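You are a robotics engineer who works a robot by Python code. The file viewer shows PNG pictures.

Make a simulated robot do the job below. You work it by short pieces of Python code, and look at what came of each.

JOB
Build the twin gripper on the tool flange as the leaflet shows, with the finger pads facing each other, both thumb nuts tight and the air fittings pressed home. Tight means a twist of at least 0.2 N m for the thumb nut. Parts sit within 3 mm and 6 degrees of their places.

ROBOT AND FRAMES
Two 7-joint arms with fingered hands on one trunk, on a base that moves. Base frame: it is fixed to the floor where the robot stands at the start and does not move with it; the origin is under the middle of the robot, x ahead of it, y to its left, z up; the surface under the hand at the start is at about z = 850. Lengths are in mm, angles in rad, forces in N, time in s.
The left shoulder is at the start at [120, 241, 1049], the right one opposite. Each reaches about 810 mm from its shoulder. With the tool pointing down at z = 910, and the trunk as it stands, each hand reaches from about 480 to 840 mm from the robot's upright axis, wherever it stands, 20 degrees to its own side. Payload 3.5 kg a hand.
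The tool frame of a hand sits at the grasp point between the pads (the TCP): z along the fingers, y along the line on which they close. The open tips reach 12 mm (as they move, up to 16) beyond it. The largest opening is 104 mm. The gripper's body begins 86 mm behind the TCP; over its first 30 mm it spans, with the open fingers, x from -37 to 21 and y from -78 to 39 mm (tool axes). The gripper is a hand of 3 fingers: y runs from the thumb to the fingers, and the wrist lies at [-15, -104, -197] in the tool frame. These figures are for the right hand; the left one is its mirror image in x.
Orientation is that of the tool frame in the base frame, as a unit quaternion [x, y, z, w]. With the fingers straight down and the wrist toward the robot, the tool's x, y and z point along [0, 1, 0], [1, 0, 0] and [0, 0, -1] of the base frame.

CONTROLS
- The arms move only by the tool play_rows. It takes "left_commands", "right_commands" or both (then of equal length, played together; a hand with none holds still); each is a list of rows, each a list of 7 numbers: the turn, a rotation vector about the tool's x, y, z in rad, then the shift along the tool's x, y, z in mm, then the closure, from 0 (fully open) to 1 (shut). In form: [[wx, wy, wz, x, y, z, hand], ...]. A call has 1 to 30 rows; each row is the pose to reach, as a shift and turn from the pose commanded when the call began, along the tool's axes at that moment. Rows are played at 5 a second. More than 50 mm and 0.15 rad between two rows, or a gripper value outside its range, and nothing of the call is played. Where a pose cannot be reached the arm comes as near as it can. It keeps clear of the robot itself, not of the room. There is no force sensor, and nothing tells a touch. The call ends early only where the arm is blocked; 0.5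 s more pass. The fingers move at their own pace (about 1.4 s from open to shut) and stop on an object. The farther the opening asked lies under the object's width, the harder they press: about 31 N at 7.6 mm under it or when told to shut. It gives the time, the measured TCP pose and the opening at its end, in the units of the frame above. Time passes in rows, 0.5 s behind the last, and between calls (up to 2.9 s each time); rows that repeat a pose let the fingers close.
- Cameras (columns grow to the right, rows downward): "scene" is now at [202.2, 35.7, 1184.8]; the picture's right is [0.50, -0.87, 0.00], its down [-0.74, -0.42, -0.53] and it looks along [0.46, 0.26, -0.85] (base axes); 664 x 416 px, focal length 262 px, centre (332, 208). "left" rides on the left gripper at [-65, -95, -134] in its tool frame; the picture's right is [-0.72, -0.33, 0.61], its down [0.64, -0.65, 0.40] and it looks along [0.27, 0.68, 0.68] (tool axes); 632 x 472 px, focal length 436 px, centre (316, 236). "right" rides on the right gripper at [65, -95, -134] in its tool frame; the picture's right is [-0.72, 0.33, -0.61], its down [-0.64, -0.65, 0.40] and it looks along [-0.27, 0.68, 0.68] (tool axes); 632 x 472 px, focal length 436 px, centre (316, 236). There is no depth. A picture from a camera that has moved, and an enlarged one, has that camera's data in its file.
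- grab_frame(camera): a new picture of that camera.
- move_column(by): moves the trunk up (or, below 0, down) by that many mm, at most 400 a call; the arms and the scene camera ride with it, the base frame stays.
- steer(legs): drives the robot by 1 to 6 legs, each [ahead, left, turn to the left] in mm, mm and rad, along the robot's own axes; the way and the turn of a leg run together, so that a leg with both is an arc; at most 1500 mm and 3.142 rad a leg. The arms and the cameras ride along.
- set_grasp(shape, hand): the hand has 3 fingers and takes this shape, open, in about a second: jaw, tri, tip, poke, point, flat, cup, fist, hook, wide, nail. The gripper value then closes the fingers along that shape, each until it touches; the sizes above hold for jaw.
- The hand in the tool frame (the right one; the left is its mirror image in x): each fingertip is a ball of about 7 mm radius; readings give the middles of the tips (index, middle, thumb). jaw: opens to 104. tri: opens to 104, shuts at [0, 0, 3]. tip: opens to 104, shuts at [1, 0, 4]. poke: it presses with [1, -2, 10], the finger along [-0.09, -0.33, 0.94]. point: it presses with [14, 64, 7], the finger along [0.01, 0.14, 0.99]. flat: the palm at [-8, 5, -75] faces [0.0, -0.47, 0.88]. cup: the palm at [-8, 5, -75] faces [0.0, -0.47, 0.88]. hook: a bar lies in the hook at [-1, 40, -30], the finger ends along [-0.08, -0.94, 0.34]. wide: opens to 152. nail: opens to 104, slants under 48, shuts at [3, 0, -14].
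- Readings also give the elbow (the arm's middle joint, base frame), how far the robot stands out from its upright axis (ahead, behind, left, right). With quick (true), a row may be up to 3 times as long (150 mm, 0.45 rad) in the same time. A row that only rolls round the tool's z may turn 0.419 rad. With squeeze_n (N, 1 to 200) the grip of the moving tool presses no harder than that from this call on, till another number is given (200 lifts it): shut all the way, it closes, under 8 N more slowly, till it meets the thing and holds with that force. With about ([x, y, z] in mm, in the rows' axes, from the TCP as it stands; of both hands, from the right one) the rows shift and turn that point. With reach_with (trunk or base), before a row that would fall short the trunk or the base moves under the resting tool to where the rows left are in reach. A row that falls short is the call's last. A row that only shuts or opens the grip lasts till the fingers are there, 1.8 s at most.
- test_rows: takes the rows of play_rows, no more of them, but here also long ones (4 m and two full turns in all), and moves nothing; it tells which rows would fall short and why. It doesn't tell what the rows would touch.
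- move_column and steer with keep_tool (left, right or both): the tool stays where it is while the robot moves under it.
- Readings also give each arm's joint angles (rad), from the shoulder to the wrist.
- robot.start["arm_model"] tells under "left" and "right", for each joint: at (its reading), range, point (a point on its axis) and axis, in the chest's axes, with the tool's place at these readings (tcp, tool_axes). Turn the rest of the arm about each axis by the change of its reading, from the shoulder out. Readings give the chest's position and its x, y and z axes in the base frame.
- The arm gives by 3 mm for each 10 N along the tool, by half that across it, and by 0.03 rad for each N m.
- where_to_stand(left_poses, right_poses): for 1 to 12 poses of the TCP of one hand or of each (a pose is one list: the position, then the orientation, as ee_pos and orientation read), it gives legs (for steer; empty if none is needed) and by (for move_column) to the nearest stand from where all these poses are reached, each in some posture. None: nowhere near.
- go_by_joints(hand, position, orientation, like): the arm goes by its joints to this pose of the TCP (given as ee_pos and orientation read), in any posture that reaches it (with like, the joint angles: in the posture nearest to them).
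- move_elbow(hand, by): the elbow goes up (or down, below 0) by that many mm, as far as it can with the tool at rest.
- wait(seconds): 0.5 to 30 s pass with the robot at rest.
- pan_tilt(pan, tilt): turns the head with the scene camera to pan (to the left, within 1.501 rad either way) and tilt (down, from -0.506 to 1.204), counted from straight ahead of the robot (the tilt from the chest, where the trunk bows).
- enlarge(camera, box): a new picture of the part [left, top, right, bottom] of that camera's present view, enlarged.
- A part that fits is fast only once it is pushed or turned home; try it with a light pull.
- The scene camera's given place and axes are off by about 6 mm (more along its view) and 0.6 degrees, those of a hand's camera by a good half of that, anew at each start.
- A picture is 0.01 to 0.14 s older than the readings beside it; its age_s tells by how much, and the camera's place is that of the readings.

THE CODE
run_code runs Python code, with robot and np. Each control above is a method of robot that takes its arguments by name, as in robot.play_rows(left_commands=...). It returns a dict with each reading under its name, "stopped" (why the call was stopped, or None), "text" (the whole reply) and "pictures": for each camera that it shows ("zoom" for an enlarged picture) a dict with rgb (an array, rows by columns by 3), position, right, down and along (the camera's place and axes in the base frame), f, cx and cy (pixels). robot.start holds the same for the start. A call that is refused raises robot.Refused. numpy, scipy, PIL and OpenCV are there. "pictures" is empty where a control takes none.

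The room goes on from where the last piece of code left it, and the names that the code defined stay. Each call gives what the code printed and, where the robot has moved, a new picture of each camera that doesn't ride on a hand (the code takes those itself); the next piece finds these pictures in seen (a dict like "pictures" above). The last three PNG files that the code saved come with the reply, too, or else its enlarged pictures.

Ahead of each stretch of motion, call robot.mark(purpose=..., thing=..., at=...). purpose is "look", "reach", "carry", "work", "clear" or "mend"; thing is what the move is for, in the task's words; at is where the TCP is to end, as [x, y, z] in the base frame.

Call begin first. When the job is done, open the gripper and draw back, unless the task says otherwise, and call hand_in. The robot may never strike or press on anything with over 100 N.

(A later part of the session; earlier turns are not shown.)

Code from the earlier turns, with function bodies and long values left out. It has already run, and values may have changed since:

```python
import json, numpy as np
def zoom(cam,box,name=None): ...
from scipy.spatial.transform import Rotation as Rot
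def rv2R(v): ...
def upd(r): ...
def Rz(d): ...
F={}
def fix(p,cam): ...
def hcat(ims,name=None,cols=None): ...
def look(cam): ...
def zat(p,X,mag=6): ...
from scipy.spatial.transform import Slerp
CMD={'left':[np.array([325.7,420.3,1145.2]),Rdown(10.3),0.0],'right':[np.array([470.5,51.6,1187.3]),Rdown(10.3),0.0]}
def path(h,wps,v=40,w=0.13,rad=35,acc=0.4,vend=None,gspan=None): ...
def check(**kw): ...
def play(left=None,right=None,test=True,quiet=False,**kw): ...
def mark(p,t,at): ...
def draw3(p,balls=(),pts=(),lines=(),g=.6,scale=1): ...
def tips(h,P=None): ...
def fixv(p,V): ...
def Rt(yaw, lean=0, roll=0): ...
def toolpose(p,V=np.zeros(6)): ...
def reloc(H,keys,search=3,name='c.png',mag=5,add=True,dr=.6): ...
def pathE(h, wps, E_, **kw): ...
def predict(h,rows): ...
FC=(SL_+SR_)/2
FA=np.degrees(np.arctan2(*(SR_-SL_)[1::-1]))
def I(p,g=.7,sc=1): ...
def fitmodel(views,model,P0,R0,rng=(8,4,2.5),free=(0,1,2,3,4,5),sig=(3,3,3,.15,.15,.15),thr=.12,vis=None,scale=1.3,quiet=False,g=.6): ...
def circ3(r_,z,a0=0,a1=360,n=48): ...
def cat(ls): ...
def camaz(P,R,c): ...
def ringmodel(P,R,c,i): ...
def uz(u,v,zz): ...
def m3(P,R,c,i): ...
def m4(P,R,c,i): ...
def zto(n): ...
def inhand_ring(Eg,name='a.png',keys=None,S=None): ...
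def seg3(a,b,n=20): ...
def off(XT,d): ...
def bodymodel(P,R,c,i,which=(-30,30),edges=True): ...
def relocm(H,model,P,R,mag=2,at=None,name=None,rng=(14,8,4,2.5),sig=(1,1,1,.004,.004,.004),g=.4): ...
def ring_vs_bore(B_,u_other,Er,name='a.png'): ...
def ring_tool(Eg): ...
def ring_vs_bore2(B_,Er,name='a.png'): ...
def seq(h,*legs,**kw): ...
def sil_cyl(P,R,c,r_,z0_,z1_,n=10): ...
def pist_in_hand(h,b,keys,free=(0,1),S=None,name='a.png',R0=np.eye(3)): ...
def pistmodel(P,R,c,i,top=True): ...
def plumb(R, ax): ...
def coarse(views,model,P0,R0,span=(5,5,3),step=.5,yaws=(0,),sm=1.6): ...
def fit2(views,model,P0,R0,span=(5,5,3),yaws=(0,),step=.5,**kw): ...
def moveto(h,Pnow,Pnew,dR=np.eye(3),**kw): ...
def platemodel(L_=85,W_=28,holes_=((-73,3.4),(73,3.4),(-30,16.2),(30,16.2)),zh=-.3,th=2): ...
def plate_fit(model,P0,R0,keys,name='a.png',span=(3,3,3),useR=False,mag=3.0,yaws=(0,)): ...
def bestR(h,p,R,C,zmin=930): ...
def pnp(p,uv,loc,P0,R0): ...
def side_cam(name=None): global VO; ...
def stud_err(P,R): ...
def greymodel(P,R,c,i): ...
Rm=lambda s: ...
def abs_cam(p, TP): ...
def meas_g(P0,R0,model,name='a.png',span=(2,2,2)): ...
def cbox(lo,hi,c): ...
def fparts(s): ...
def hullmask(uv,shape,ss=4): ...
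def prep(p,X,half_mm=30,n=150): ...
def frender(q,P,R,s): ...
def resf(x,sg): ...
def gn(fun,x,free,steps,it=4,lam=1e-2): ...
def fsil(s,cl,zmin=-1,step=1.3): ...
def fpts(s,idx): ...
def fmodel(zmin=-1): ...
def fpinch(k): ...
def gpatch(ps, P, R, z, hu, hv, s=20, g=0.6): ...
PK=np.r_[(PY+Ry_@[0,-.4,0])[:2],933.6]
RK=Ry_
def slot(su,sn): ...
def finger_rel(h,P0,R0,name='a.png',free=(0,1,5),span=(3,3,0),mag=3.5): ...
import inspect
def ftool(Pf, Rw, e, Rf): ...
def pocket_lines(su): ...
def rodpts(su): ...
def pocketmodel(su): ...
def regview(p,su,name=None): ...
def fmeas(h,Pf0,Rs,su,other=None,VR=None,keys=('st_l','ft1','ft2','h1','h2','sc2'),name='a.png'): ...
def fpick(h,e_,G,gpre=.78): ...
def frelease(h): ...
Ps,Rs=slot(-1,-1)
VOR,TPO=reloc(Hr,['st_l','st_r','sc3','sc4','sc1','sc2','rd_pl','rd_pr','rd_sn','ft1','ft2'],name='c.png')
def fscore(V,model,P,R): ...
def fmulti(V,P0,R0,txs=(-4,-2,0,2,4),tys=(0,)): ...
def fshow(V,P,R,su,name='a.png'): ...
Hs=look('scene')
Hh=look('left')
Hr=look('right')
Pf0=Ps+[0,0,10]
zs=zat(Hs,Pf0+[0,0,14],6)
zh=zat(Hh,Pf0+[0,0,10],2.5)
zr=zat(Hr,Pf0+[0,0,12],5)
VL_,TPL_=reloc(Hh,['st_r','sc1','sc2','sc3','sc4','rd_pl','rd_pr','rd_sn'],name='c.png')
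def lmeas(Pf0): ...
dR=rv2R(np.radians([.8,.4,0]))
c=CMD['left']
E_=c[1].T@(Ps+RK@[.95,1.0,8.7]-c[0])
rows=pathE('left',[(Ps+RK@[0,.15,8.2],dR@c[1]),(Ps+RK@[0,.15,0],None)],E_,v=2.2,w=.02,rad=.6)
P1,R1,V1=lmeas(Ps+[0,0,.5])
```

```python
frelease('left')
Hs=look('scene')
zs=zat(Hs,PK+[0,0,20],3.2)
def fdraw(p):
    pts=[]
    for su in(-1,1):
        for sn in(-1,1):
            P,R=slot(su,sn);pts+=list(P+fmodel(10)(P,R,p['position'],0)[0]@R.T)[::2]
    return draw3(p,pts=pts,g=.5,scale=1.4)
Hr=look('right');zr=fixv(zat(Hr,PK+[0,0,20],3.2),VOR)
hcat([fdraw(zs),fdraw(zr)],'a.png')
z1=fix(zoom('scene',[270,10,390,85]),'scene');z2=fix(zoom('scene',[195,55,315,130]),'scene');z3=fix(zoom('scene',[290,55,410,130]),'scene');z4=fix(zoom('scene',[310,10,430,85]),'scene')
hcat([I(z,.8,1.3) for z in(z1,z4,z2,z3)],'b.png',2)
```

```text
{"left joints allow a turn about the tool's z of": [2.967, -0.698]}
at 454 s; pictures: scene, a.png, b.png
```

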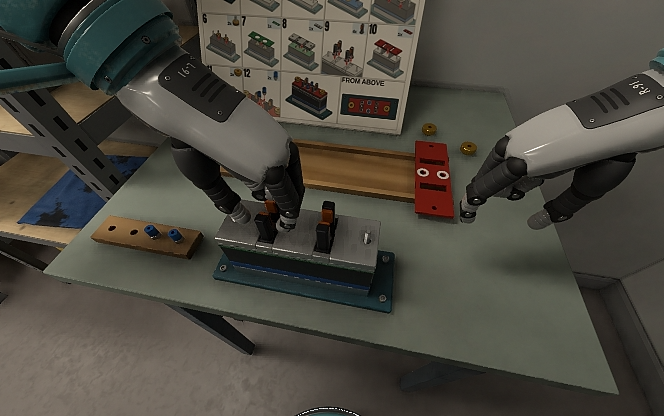

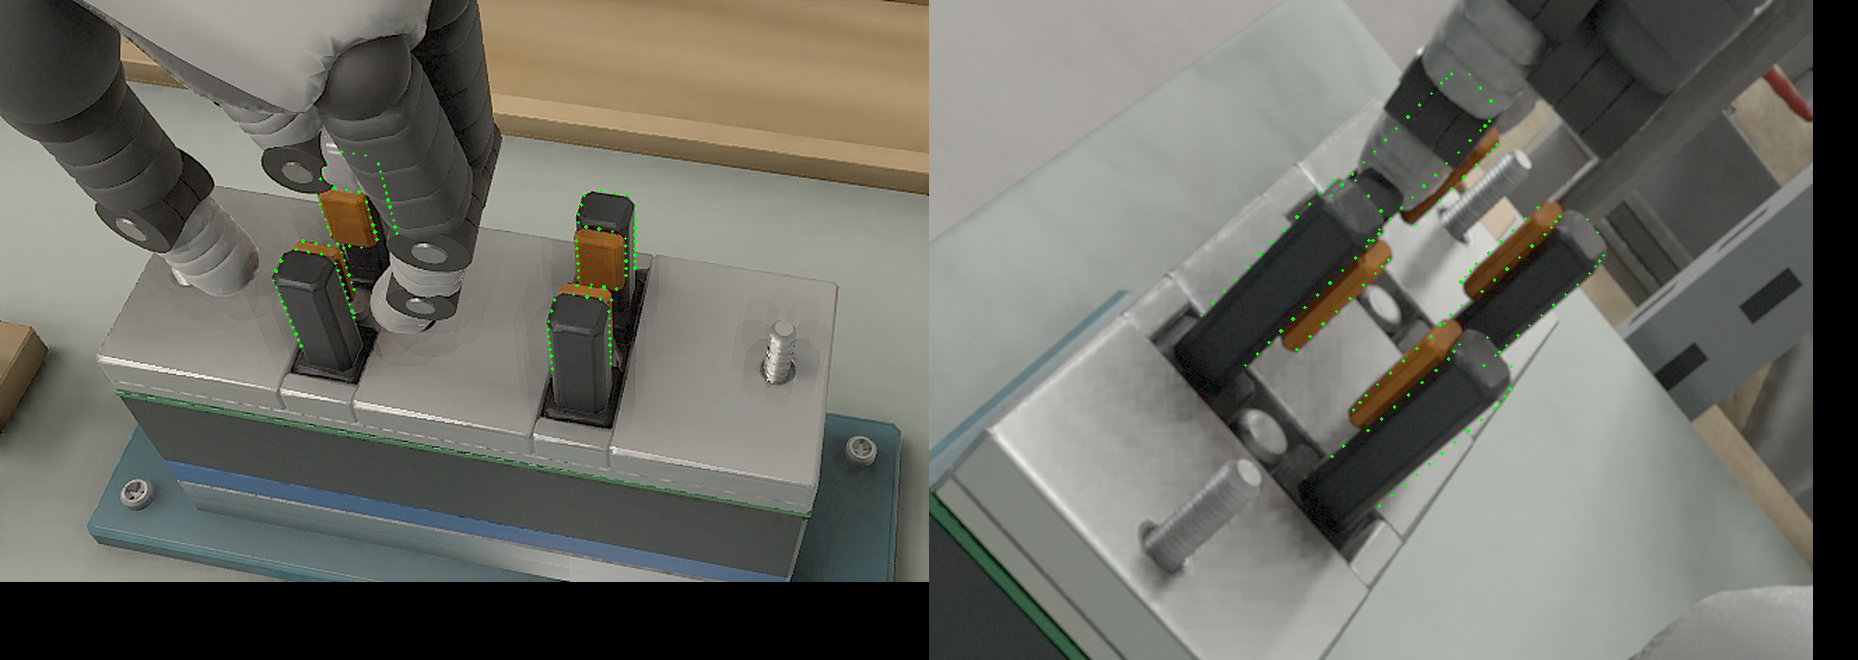

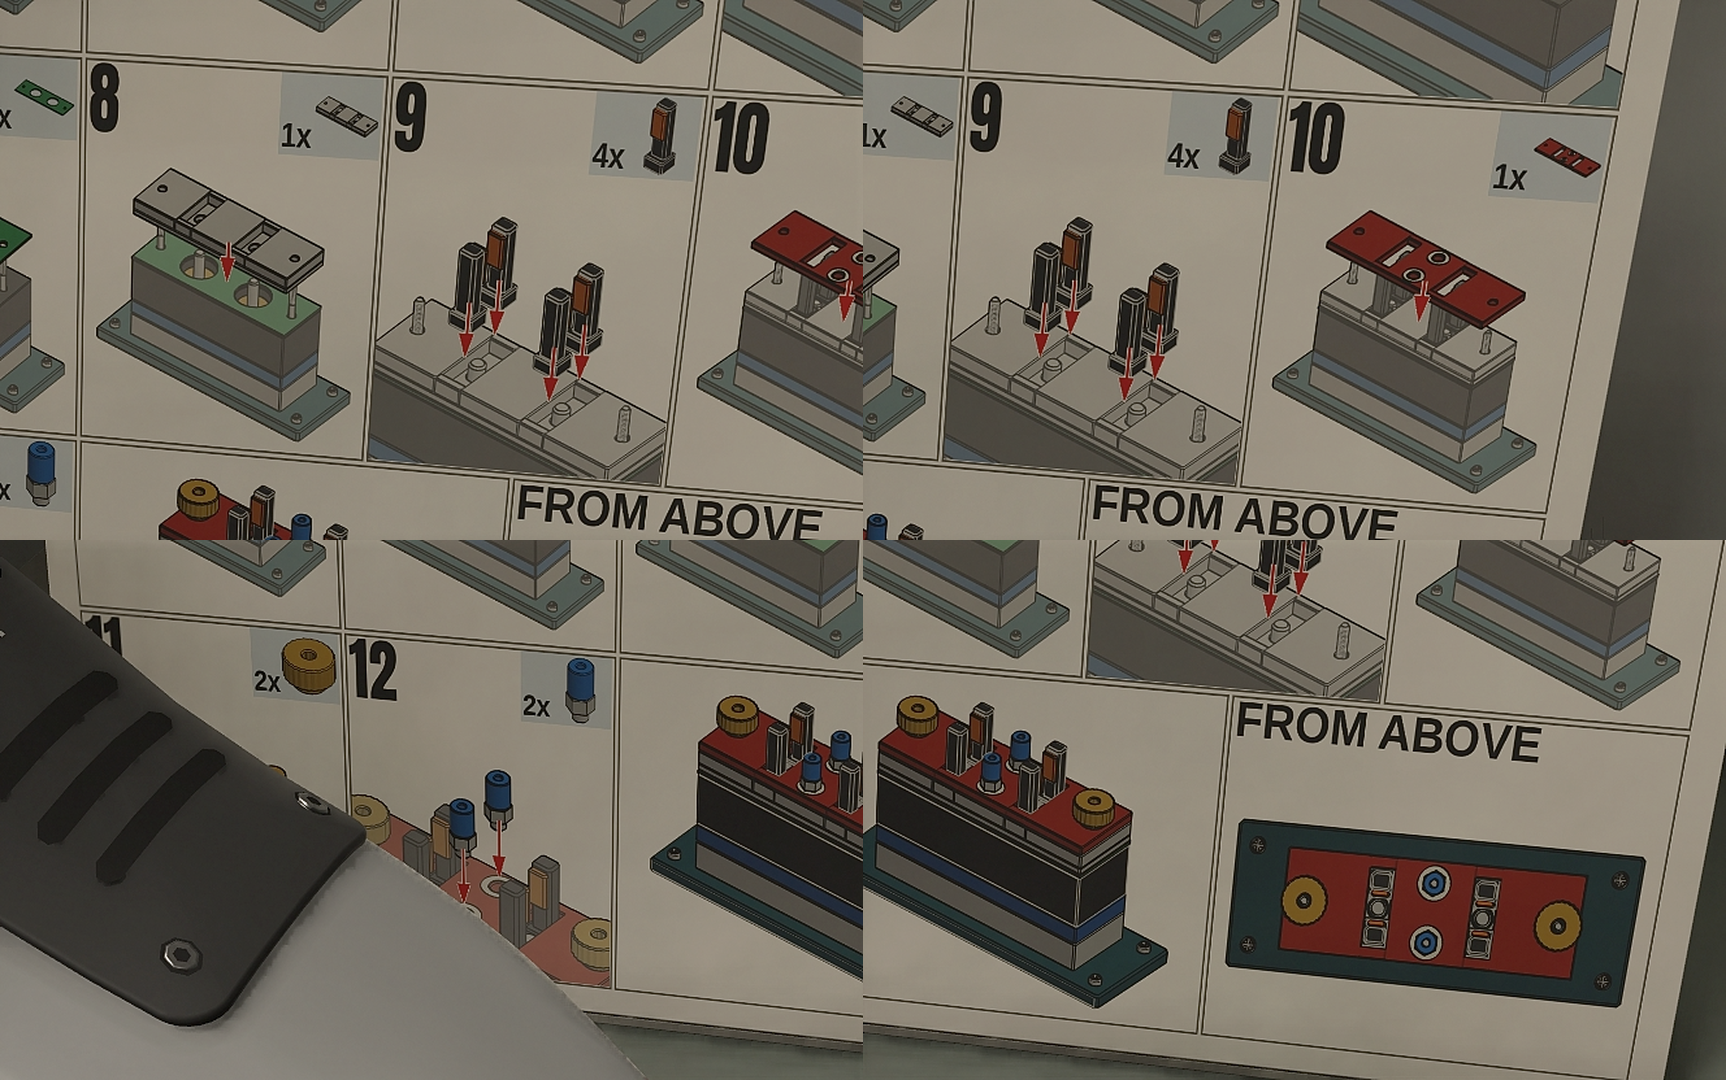

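```python
import linecache
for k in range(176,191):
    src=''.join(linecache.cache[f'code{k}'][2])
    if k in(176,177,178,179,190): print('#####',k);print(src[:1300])
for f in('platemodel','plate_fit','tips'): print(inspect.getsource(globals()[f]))
print({k:F[k].round(1) for k in F if k.startswith('rd')})
S=look('scene');rc3=np.r_[496.7,34,865.8]
hcat([I(zat(S,rc3,4.5),.6,1.4),I(zat(S,rc3+[-60,0,0],6),.6,1.4)],'a.png')
```

```text
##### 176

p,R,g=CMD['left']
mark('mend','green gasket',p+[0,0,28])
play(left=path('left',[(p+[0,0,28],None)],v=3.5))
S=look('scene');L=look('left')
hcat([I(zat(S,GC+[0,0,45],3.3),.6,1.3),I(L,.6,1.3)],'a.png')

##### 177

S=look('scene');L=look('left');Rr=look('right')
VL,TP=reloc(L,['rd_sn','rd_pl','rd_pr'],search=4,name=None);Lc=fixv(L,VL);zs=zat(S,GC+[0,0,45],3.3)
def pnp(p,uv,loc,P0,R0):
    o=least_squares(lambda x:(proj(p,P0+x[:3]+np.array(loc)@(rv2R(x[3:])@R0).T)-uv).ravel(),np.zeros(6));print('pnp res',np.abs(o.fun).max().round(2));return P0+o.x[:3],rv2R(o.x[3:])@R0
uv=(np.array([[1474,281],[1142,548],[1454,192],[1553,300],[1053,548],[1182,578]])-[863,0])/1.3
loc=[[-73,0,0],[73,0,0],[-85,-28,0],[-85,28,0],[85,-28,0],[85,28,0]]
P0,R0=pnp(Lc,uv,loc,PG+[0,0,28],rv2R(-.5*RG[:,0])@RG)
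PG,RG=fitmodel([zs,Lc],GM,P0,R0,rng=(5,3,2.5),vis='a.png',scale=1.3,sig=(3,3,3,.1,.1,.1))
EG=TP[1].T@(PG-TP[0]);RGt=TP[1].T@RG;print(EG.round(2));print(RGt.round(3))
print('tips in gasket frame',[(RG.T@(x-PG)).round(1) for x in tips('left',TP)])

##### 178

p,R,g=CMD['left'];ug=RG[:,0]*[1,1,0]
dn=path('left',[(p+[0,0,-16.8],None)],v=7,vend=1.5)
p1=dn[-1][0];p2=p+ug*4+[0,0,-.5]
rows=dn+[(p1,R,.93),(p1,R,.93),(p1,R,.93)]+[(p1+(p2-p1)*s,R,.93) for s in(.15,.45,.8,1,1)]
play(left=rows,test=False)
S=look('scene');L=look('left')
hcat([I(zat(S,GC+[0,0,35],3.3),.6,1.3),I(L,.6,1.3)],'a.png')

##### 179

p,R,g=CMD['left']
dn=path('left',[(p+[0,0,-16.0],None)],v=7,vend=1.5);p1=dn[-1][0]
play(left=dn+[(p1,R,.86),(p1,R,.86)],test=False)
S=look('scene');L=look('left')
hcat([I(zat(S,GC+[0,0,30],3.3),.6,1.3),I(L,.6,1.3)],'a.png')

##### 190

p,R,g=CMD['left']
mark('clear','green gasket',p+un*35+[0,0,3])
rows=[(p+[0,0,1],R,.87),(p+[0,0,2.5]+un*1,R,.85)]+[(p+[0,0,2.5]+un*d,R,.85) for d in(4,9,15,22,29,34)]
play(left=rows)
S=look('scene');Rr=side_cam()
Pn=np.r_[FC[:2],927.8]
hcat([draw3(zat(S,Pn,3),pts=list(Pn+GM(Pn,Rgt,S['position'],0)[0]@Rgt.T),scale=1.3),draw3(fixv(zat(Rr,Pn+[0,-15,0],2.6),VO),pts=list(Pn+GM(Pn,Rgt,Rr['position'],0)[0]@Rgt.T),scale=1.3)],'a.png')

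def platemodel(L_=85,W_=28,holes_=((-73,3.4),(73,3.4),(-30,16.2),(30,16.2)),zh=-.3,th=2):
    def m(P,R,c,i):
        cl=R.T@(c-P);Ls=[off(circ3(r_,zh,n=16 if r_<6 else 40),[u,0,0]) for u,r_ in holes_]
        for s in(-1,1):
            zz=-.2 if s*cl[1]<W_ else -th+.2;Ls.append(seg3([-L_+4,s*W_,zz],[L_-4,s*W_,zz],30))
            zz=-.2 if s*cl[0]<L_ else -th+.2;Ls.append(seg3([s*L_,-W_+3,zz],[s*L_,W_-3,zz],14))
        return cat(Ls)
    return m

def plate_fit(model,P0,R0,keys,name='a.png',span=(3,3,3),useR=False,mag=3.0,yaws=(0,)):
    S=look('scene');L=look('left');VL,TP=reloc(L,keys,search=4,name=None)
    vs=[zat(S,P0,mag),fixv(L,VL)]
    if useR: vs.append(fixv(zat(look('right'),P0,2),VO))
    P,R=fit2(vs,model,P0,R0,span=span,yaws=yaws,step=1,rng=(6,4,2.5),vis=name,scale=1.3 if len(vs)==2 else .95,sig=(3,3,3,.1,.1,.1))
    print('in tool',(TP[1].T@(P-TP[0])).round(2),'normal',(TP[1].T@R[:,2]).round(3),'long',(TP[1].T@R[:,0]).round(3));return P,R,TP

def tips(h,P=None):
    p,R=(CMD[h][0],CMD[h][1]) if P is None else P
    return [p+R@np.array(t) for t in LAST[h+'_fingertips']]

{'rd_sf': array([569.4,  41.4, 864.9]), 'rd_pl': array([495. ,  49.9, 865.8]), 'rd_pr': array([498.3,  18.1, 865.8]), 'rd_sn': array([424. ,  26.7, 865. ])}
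at 454 s; pictures: a.png
```

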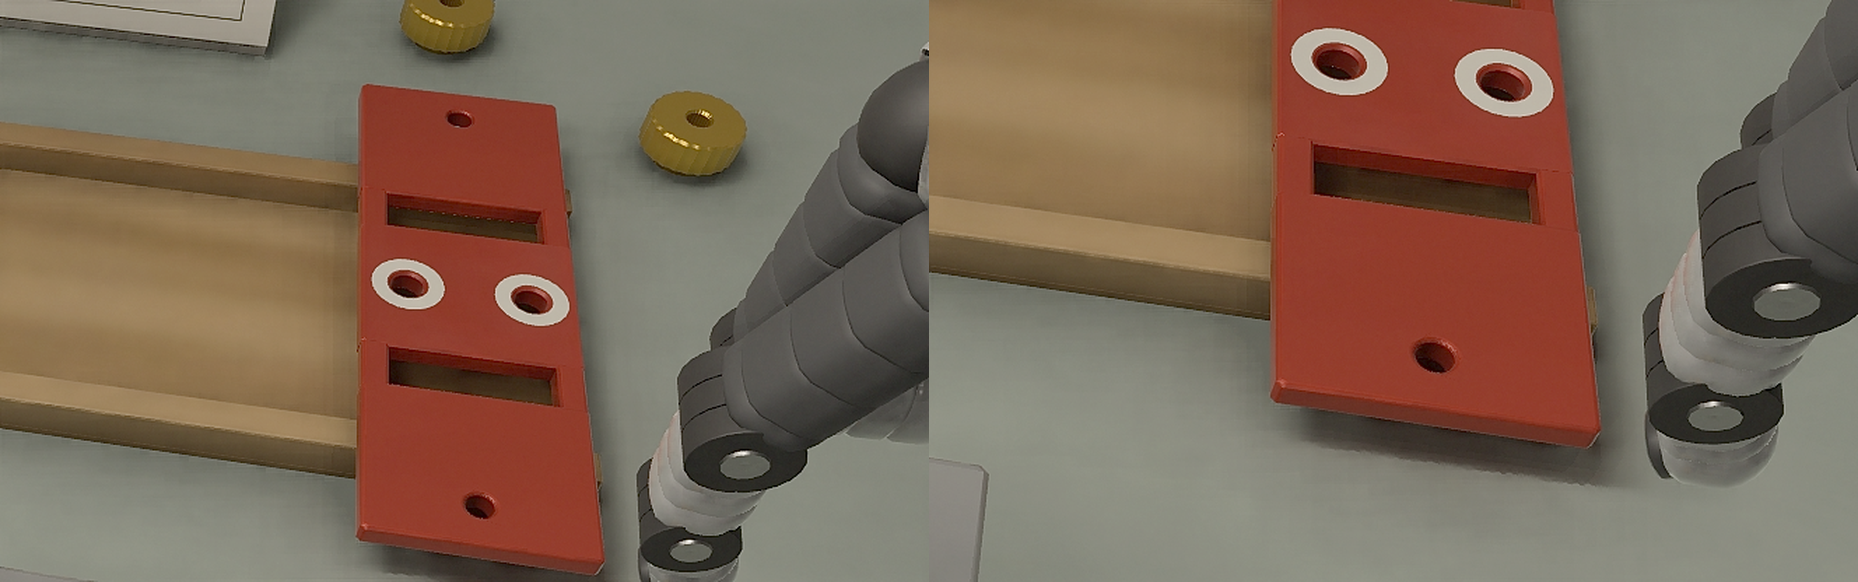

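```python
RC=(F['rd_sn']+F['rd_sf'])/2;RC[2]=862.8;d_=F['rd_sf']-F['rd_sn'];RA=np.degrees(np.arctan2(d_[1],d_[0]));print(RC,RA)
for ro in(1.2,-1.2):
    R_=Rt(RA-90,0,ro);print(ro,'thumb z',(R_@[0,-35,3])[2],'finger z',(R_@[0,35,3])[2])
Rr_=Rt(RA-90,0,-1.0);GJ=np.array([1.0,-1.5,3.5]);Pg=RC-Rr_@GJ
c=CMD['left']
rl=path('left',[(c[0]+[0,0,48],None),([390,130,1015],Rr_),(Pg+[0,0,75],Rr_),(Pg+[0,0,30],Rr_)],v=40,w=.13,rad=30,vend=8,acc=.3)
predict('left',rl);print(len(rl),check(left=rl+[(Pg,Rr_,.36)]))
for r_ in rl: print(r_[0].round(0))
```

```text
[496.69217747  34.02306849 862.8       ] 5.791686207361995
1.2 thumb z -2.266357354507043 finger z -3.73232674634203
-1.2 thumb z -3.73232674634203 finger z -2.266357354507043
min clear post/leaflet/stud, elbow z [  56.  106.   70. 1068.] end q [ 1.95  0.02 -1.53  1.1   2.01 -1.09 -0.64] elbow [ 307.  343. 1068.]
14 ['every row is in reach']
[270. 208. 987.]
[ 271.  207. 1007.]
[ 286.  198. 1021.]
[ 316.  178. 1020.]
[ 347.  158. 1018.]
[ 378.  138. 1015.]
[ 405.  116. 1005.]
[429.  94. 988.]
[453.  72. 971.]
[477.  50. 954.]
[492.  36. 936.]
[496.  32. 918.]
[496.  32. 904.]
[496.  32. 896.]
at 454 s; pictures: scene
```

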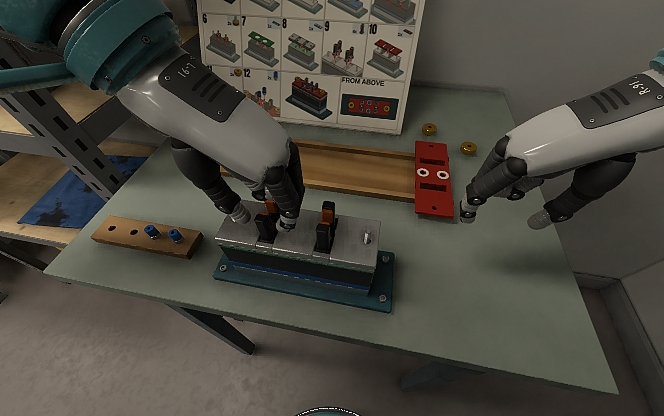

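```python
mark('reach','red cover',Pg)
play(left=rl)
upd(robot.set_grasp(shape='jaw',hand='left'));CMD['left'][2]=0
c=CMD['left']
play(left=path('left',[(Pg+[0,0,19],None,.36)],v=5),squeeze_n=200)
S=look('scene');L=look('left')
VL,TPL=reloc(L,['rd_sn','rd_pl','rd_pr','rd_sf','nut2','nut1'],search=4)
t=tips('left',TPL);Rq=Rz(RA);print([(Rq.T@(x-RC)).round(1) for x in t],'plate in tool',TPL[1].T@(RC-TPL[0]))
hcat([draw3(zat(S,RC+[0,0,15],4),balls=[(x,7) for x in t],scale=1.3),draw3(fixv(zat(L,RC+[0,0,20],1.6),VL),balls=[(x,7) for x in t],scale=1.3)],'a.png')
```

```text
t=456.7 n=14 left cmd [495.8  32.5 896.3] err [-1.  -0.2 -0.7] rot [-1.  3. -3.] gap 23.9 tips [[-0.4, 21.0, 4.7], [8.6, -3.5, -46.7], [0.7, -20.4, 2.7]] elbow [305.9, 342.8, 1067.9] q [1.946, 0.014, -1.522, 1.1, 2.0, -1.101, -0.639]
{"left joints allow a turn about the tool's z of": [0.524, -1.92]}
t=459.1 n=5 left cmd [495.8  32.5 885.3] err [-0.3  0.3 -1.5] rot [-1.  3. -1.] gap 69.7 tips [[-7.2, 40.8, 5.2], [11.3, 41.0, 4.4], [-1.0, -41.8, 3.2]] elbow [307.8, 342.5, 1062.5] q [1.925, 0.017, -1.527, 1.107, 1.984, -1.086, -0.642]
{"left joints allow a turn about the tool's z of": [0.524, -1.745]}
reloc n 4 V [-0.41 -0.47 -0.69 -0.68 -1.13 -0.56] res [0.1  0.36 0.25 1.78] TCP-cmd [-0.03 -0.68 -0.67] rot [-1.5  0.9 -0.7]
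[array([ -8.3, -43. ,  17.4]), array([ 10.2, -43.2,  18.2]), array([-2.1, 39.6, 17.9])] plate in tool [ 1.11893635 -2.52061241 21.80973833]
at 459 s; pictures: scene, c.png, a.png
```

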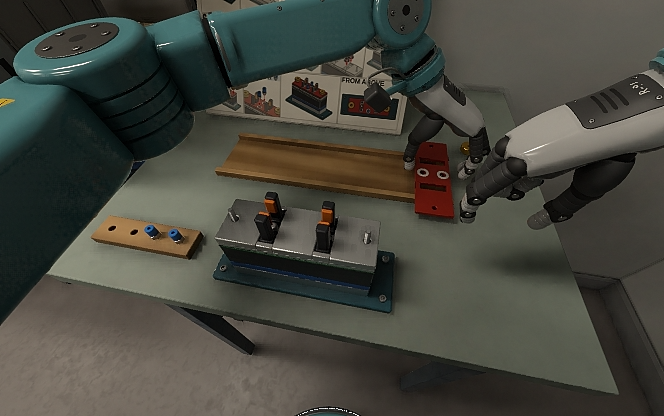

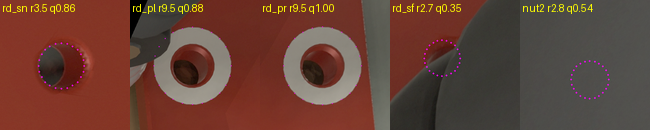

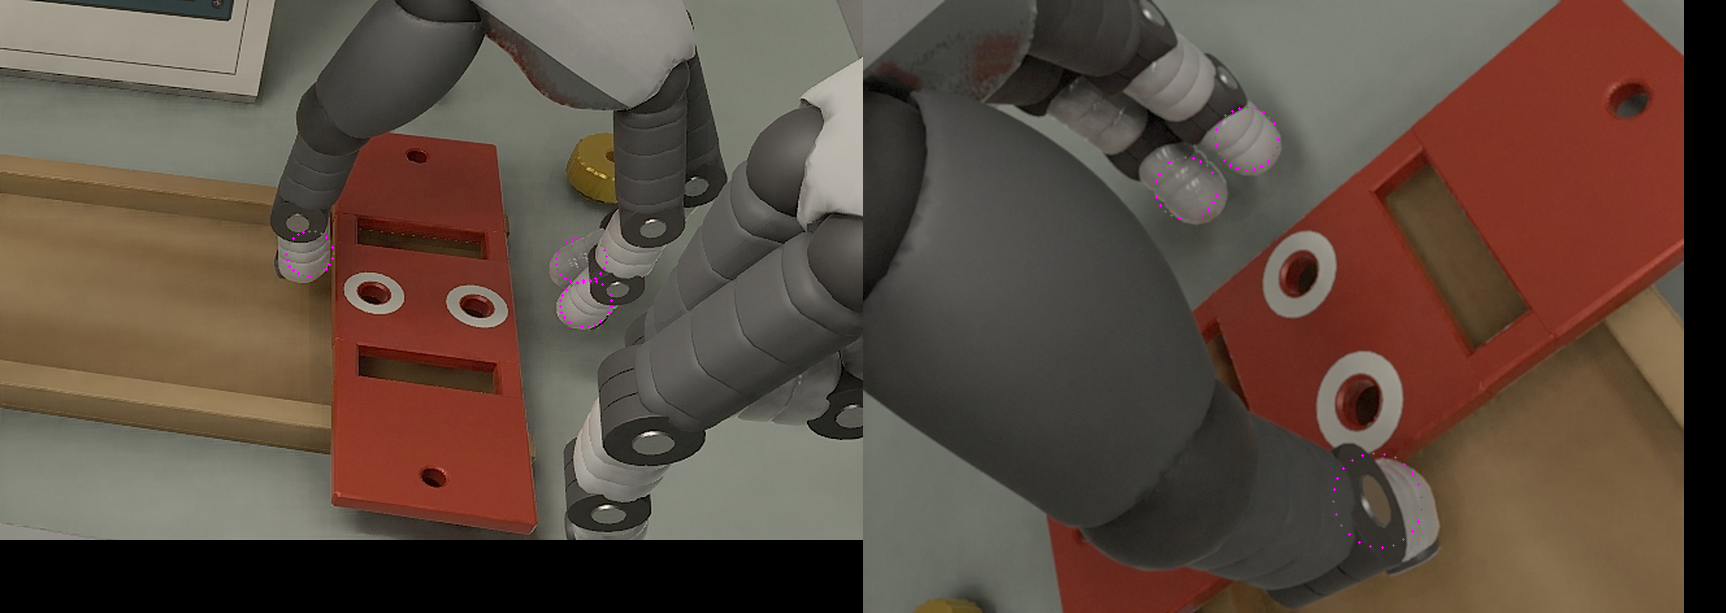

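```python
p,R,g=CMD['left'];R2=Rt(RA-90,0,-1.4);p2=p+[-.1,1.0,-18.0]
play(left=path('left',[(p2,R2,.38)],v=7,vend=1.5))
play(left=[(p2,R2,1)]*3,test=False,squeeze_n=15)
def redmodel(P,R,c,i):
    cl=R.T@(c-P);Ls=[off(circ3(3.4,-.5,n=16),[u,0,0]) for u in(-73,73)]+[off(circ3(9.5,0,n=30),[0,v,0]) for v in(-16,16)];W_=27.8;L_=84.8
    for s in(-1,1):
        zz=-.3 if s*cl[1]<W_ else -5.7;Ls.append(seg3([-80,s*W_,zz],[80,s*W_,zz],30))
        zz=-.3 if s*cl[0]<L_ else -5.7;Ls.append(seg3([s*L_,-24,zz],[s*L_,24,zz],14))
        for u in(-30,30): Ls.append(seg3([u+s*7,-20,0],[u+s*7,20,0],10))
    return cat(Ls)
S=look('scene');L=look('left')
VL,TPL=reloc(L,['rd_sn','rd_pl','rd_pr'],search=4,name=None)
t=tips('left',TPL);print([(Rq.T@(x-RC)).round(1) for x in t],'plate in tool',TPL[1].T@(RC-TPL[0]))
PR,RR=fitmodel([zat(S,RC,3)],redmodel,RC+[0,0,3],Rq,free=(0,1,5),vis='b.png')
hcat([I(zat(S,RC+[0,0,5],6),.55,1.3),I(zat(L,RC+[0,0,5],1.9),.55,1.3)],'a.png')
```

```text
t=460.6 n=6 left cmd [495.7  33.5 867.3] err [ 0.3 -0.6 -0.3] rot [-4.  1.  1.] gap 65.2 tips [[-6.2, 40.2, 4.6], [11.4, 39.0, 3.6], [0.1, -39.2, 3.0]] elbow [309.4, 346.6, 1048.0] q [1.887, 0.03, -1.534, 1.122, 1.963, -1.056, -0.651]
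{"left joints allow a turn about the tool's z of": [0.524, -1.571]}
t=462.0 n=3 left cmd [495.7  33.5 867.3] err [ 0.3 -0.7 -0.2] rot [-4.  1.  1.] gap 49.7 tips [[-5.5, 32.1, 3.7], [10.5, 32.5, 4.3], [0.1, -32.7, 3.3]] elbow [309.4, 346.6, 1048.0] q [1.887, 0.03, -1.534, 1.122, 1.963, -1.056, -0.651]
{"left joints allow a turn about the tool's z of": [0.524, -1.571]}
reloc n 3 V [-0.98 -1.45  1.31  0.22 -0.17  0.03] res [0.05 0.05 0.04] TCP-cmd [ 0.24 -1.33 -1.21] rot [-0.2  1.5 -2.7]
[array([ -6.5, -33.9,   0.4]), array([  9.5, -34.4,  -0.2]), array([-0.7, 30.8, -0.8])] plate in tool [ 0.89748954 -1.86572013  3.2702369 ]
fit P [496.37  34.27 865.8 ] d [-0.32  0.24  0.  ] rot deg [ 0.    0.   -0.02] inl [0.68]
at 462 s; pictures: scene, b.png, a.png
```

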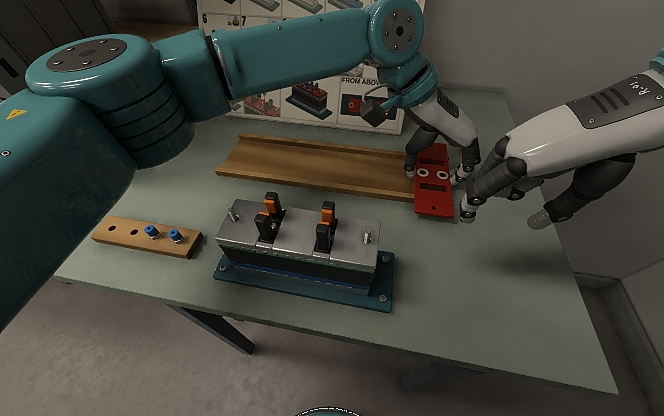

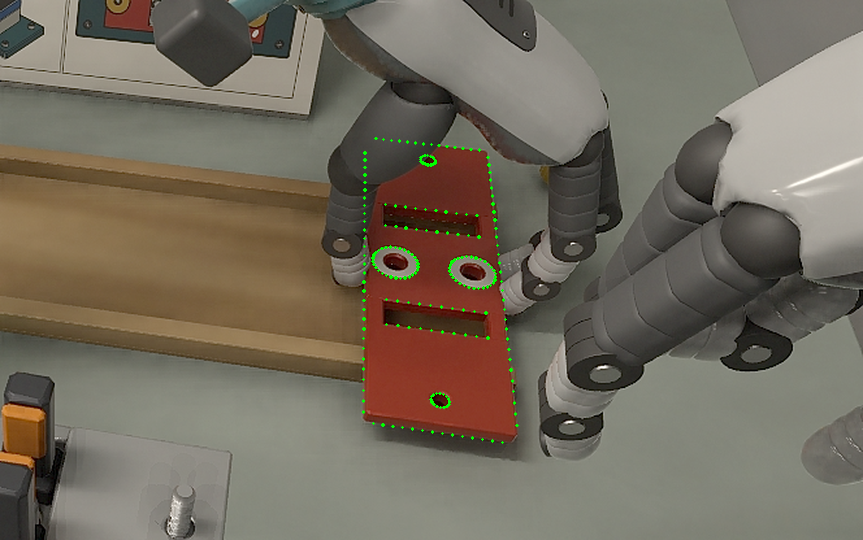

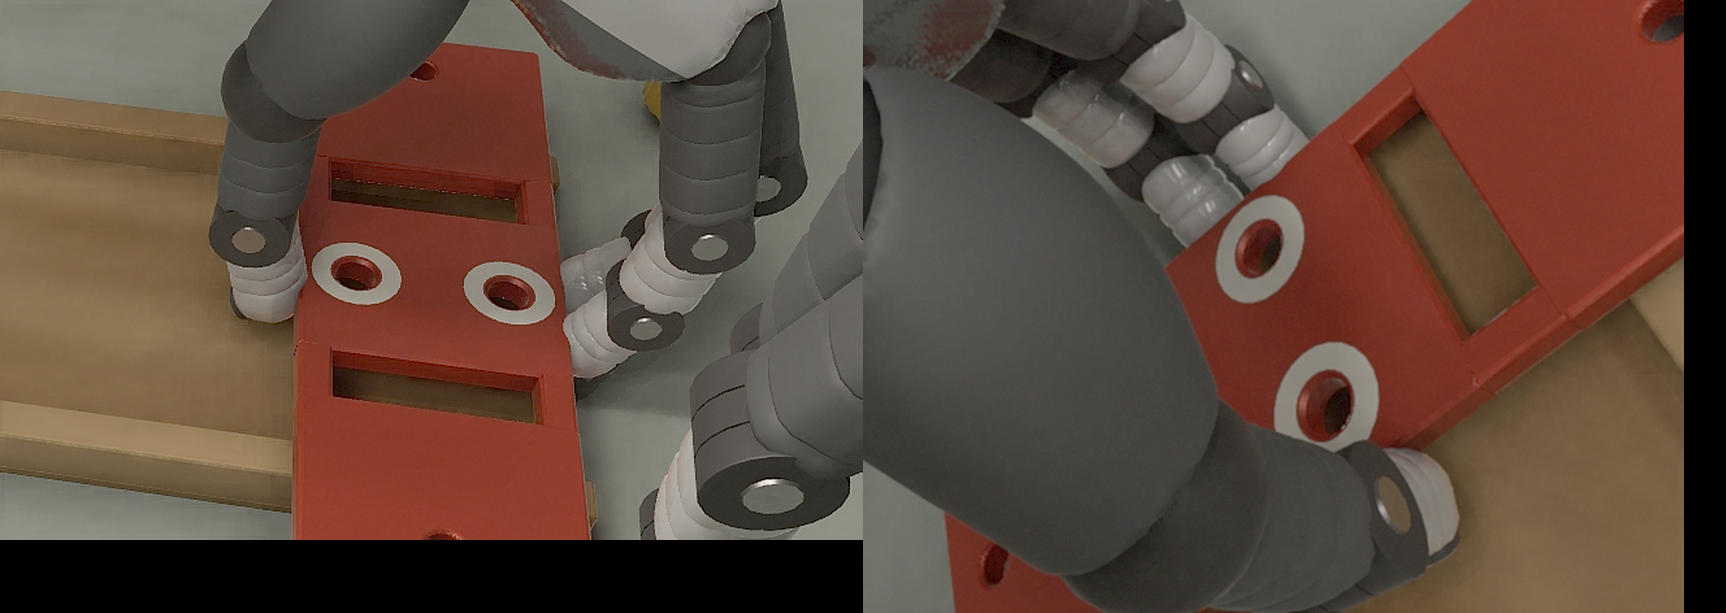

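```python
p,R,g=CMD['left']
mark('carry','red cover',np.r_[FC[:2],948])
play(left=path('left',[(p+[0,0,12],None)],v=5))
def redfit(P0,R0,name='a.png',span=(2,2,2)):
    S=look('scene');L=look('left');Rr=look('right');TP=toolpose(L)
    P,R=fit2([L],redmodel,P0,R0,span=span,step=.5,rng=(5,3,2),sig=(3,3,3,.1,.1,.1))
    E=TP[1].T@(P-TP[0]);Rt_=TP[1].T@R;print('in tool',E.round(2),'normal',Rt_[:,2].round(3),'long',Rt_[:,0].round(3))
    hcat([I(zat(S,P0,5),.55,1.3),draw3(L,pts=list(P+redmodel(P,R,L['position'],0)[0]@R.T),scale=1.3)],name);return E,Rt_,P,R
ER,RRt,PR,RR=redfit(RC+[0,0,15],Rq)
```

```text
t=463.3 n=5 left cmd [495.7  33.5 879.3] err [1.1 0.4 0.8] rot [-4.  1.  1.] gap 49.7 tips [[-5.5, 32.1, 3.7], [11.4, 31.9, 4.2], [0.1, -32.7, 3.3]] elbow [307.6, 345.4, 1060.5] q [1.923, 0.028, -1.55, 1.117, 2.004, -1.059, -0.653]
{"left joints allow a turn about the tool's z of": [0.524, -1.571]}
fit P [497.61  35.04 876.68] d [-0.08 -0.49 -0.62] rot deg [0.89 0.04 0.07] inl [0.61]
in tool [ 0.81 -1.89  0.64] normal [-0.003  0.039 -0.999] long [ 1.    -0.003 -0.003]
at 463 s; pictures: scene, a.png
```

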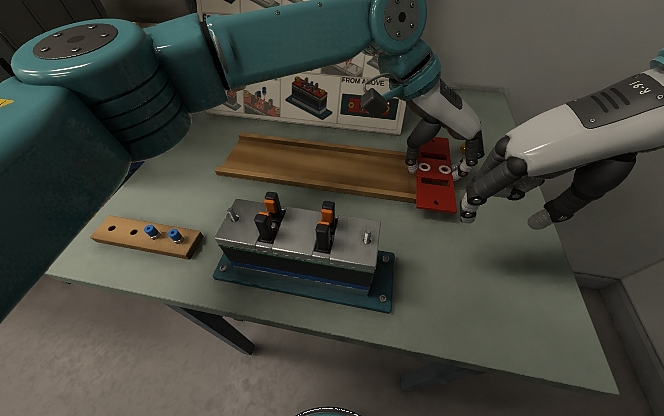

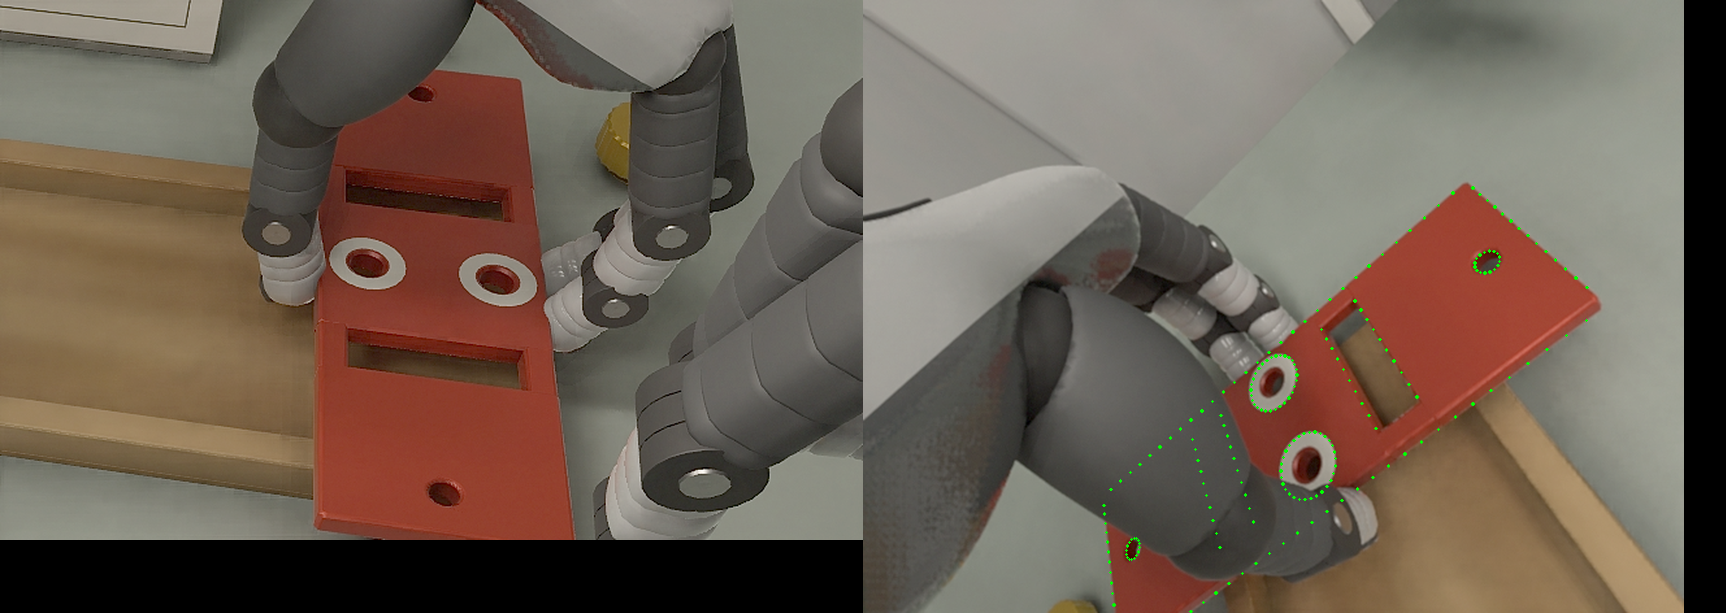

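```python
Rtool=Rz(FA)@rv2R(np.radians([.4,0,0]))@RRt.T;p,R,g=CMD['left'];E0=p+R@ER
sl=Slerp([0,1],Rot.from_matrix([R,Rtool]));Rm=lambda s:sl(s).as_matrix()
c_=np.array([2.3,0.7,1.2])
rl=pathE('left',[(E0+[-12,10,85],Rm(.08)),([385,160,1012],Rm(.55)),(np.r_[FC[:2],1010]+c_,Rtool),(np.r_[FC[:2],987]+c_,Rtool)],ER,v=30,w=.11,rad=25,vend=4)
predict('left',rl);print(len(rl),check(left=rl+[(rl[-1][0]-[0,0,40],Rtool,1)]))
cs_=np.array([[a*85,b*28,z] for a in(-1,1) for b in(-1,1) for z in(0,-6)])
for r_ in rl:
    W=r_[0]+(ER+cs_@RRt.T)@r_[1].T;print(r_[0].round(0),W.min(0).round(0),W.max(0).round(0))
print(tips('right'))
```

```text
min clear post/leaflet/stud, elbow z [  94.  105.   70. 1065.] end q [ 1.97  0.26 -1.23  1.65  2.44 -1.99 -1.51] elbow [ 289.  415. 1082.]
21 ['every row is in reach']
[494.  35. 891.] [408.   2. 884.] [582.  72. 891.]
[491.  38. 914.] [405.   7. 907.] [578.  72. 914.]
[486.  41. 943.] [402.  14. 936.] [573.  72. 943.]
[478.  50. 963.] [393.  19. 956.] [566.  84. 963.]
[464.  66. 974.] [377.  26. 966.] [554. 109. 973.]
[449.  83. 981.] [361.  34. 974.] [540. 134. 981.]
[435. 100. 988.] [347.  44. 981.] [525. 159. 988.]
[420. 117. 995.] [333.  53. 988.] [510. 183. 995.]
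[ 405.  134. 1002.] [321.  64. 995.] [ 493.  206. 1002.]
[ 392.  148. 1008.] [ 311.   73. 1001.] [ 476.  226. 1008.]
[ 377.  158. 1011.] [ 301.   78. 1004.] [ 458.  240. 1011.]
[ 361.  165. 1012.] [ 289.   80. 1005.] [ 436.  250. 1012.]
[ 345.  168. 1012.] [ 280.   81. 1005.] [ 415.  256. 1012.]
[ 330.  172. 1012.] [ 272.   83. 1005.] [ 393.  261. 1012.]
[ 316.  175. 1012.] [ 265.   86. 1005.] [ 372.  265. 1012.]
[ 302.  179. 1012.] [ 257.   89. 1005.] [ 351.  268. 1011.]
[ 291.  181. 1009.] [ 252.   93. 1002.] [ 335.  269. 1008.]
[ 287.  183. 1005.] [252.  94. 998.] [ 326.  269. 1004.]
[ 286.  183. 1001.] [252.  95. 994.] [ 324.  270. 1000.]
[286. 183. 993.] [252.  95. 986.] [324. 270. 992.]
[286. 183. 989.] [252.  95. 982.] [324. 270. 988.]
[array([344.17112936,  12.48129103, 956.3       ]), array([ 358.22551796,  -22.30669772, 1006.7       ]), array([356.95259693, -53.09548906, 957.7       ])]
at 463 s; pictures: scene
```

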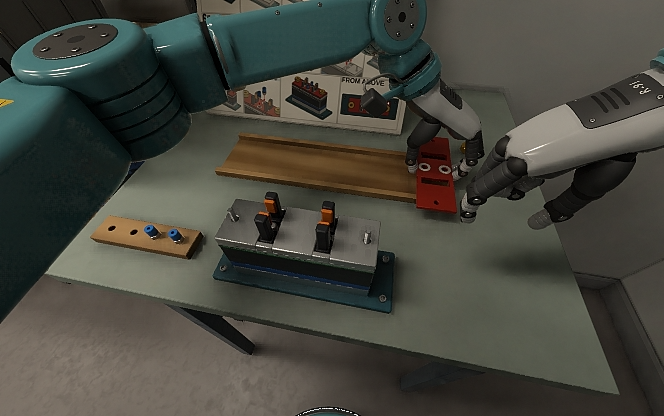

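```python
play(left=rl)
Hr=look('right');VOR,TPO=reloc(Hr,['st_l','st_r','sc3','sc4','nut1','nut2'],name='c.png')
def meas_r(P0,R0,span=(3,3,3),name='a.png'):
    S=look('scene');Rr=look('right')
    vs=[zat(S,P0+[0,0,-8],2.6),abs_cam(zat(Rr,P0+[0,-15,-8],2.4),TPO)]
    P,R=fit2(vs,redmodel,P0,R0,span=span,vis=name,scale=1.3,rng=(8,5,3,2.5),sig=(3,3,3,.1,.1,.1));stud_err(P,R);return P,R
PR,RR=meas_r(np.r_[FC[:2],987],Rz(FA),span=(4,4,3))
```

```text
t=468.0 n=21 left cmd [286.  182.8 988.9] err [ 0.2 -0.5 -1.3] rot [0. 0. 1.] gap 49.4 tips [[-5.5, 32.1, 3.7], [11.4, 31.9, 4.2], [0.1, -32.7, 3.3]] elbow [285.0, 417.4, 1089.5] q [2.007, 0.272, -1.283, 1.646, 2.461, -1.957, -1.545]
{"left joints allow a turn about the tool's z of": [1.396, -5.061]}
reloc n 2 V [-1.39 -1.35 -0.74  0.27 -0.29 -0.19] res [0.09 0.05] TCP-cmd [-0.88  1.46 -0.91] rot [-2.2  1.6 -3.2]
fit P [285.64 181.01 986.66] d [-0.04 -0.45  0.16] rot deg [ 0.07  0.61 -0.06] inl [0.74, 0.75]
holes-studs L [ 0.04 -0.46 27.97] R [-0.13 -0.44 27.69] normal [ 0.011 -0.001  1.   ]
at 468 s; pictures: scene, c.png, a.png
```

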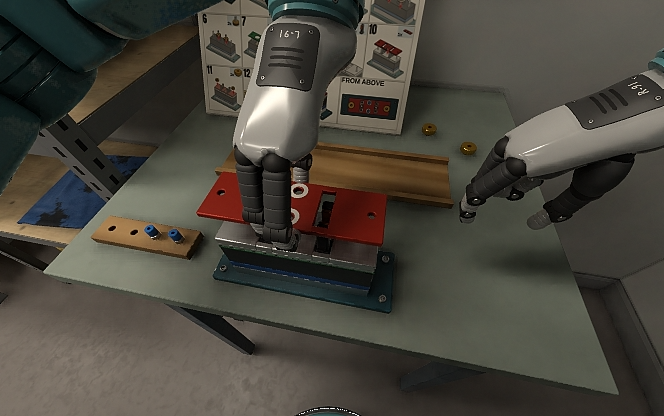

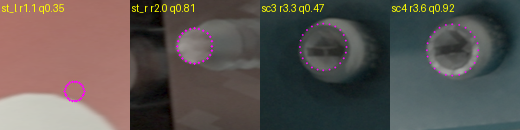

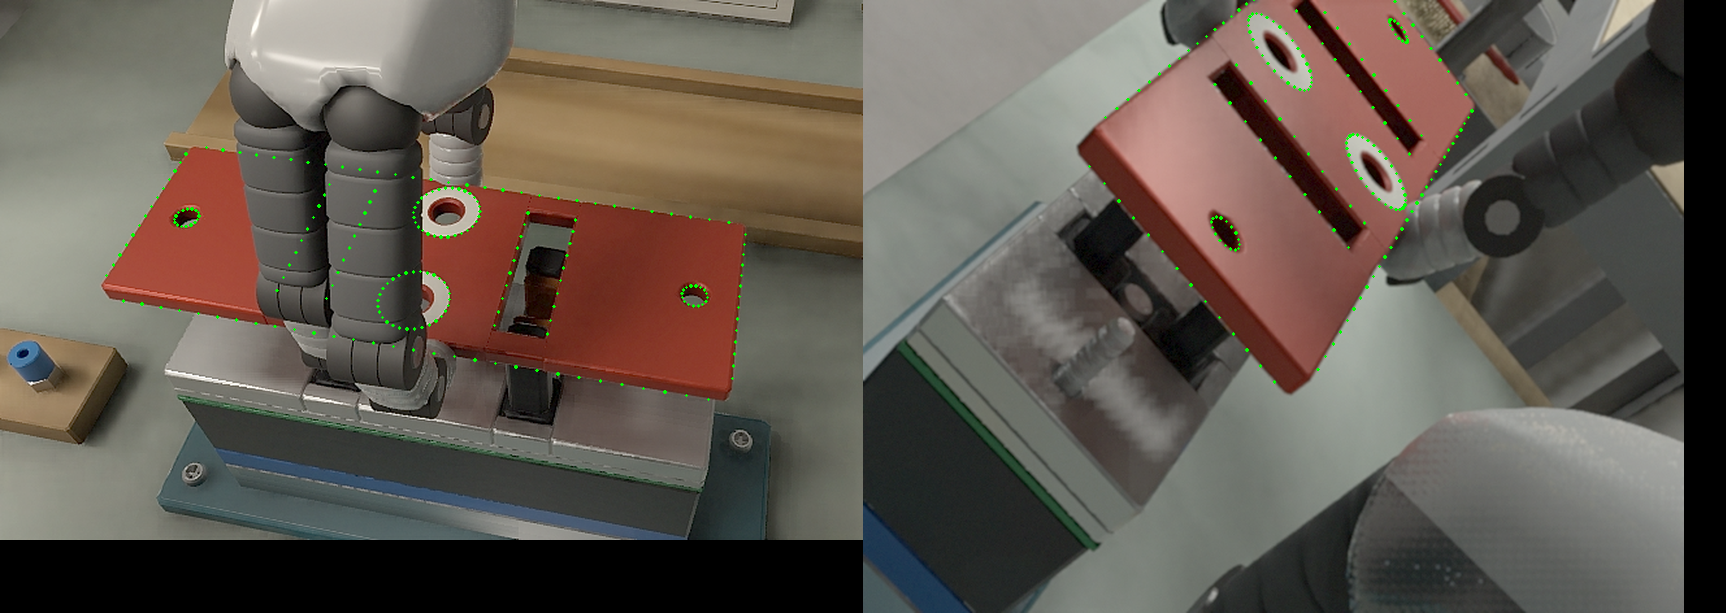

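```python
p,R,g=CMD['left']
play(left=path('left',[(p+[0,.1,-3],None),(p+[0,.2,-20],None)],v=3.5,rad=1))
PR,RR=meas_r(PR-[0,0,20],RR,span=(2,2,4))
```

```text
t=469.8 n=8 left cmd [286.  183.  968.9] err [-0.1 -0.7 -1.1] rot [-2.  0.  3.] gap 49.4 tips [[-5.5, 32.1, 3.7], [11.4, 31.9, 4.2], [0.1, -32.7, 3.3]] elbow [285.6, 422.9, 1079.4] q [1.965, 0.283, -1.297, 1.677, 2.419, -1.934, -1.555]
{"left joints allow a turn about the tool's z of": [1.396, -5.061]}
fit P [285.57 181.12 966.5 ] d [-0.07  0.11 -0.16] rot deg [ 0.11 -0.01  0.1 ] inl [0.69, 0.77]
holes-studs L [-0.15 -0.36  7.95] R [-0.07 -0.31  7.4 ] normal [ 0.01  -0.003  1.   ]
at 470 s; pictures: scene, a.png
```

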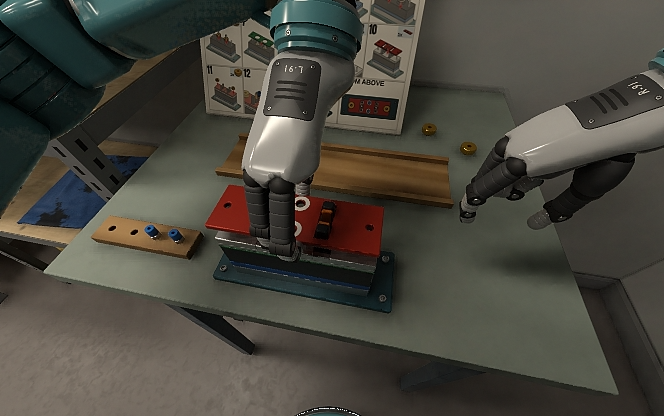

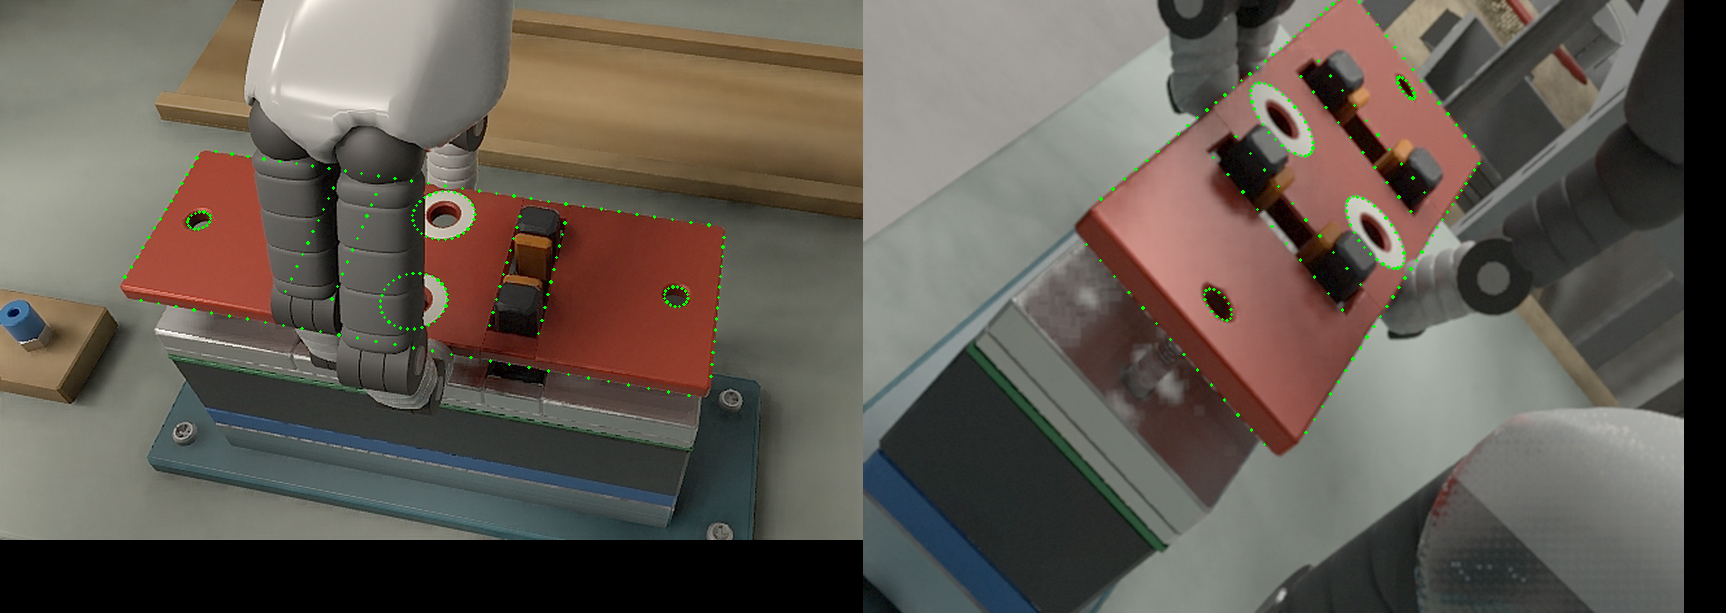

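```python
p,R,g=CMD['left']
play(left=path('left',[(p+[.1,.3,-3],None),(p+[.1,.3,-18.6],None)],v=3.5,rad=1,vend=1))
PR,RR=meas_r(np.r_[FC[:2],948],RR,span=(2,2,3))
```

```text
t=471.6 n=8 left cmd [286.1 183.3 950.3] err [ 0.1 -0.1 -0.7] rot [-1.  2.  1.] gap 49.0 tips [[-5.5, 32.1, 3.7], [9.8, 31.8, 4.2], [0.1, -32.7, 3.3]] elbow [288.3, 426.5, 1066.8] q [1.925, 0.291, -1.309, 1.703, 2.379, -1.916, -1.567]
{"left joints allow a turn about the tool's z of": [1.571, -5.236]}
fit P [285.82 181.93 947.71] d [-0.36 -0.02  0.21] rot deg [0.47 0.33 0.24] inl [0.58, 0.61]
holes-studs L [ -0.21   0.42 -10.2 ] R [  0.48   0.54 -12.03] normal [ 0.016 -0.011  1.   ]
at 472 s; pictures: scene, a.png
```

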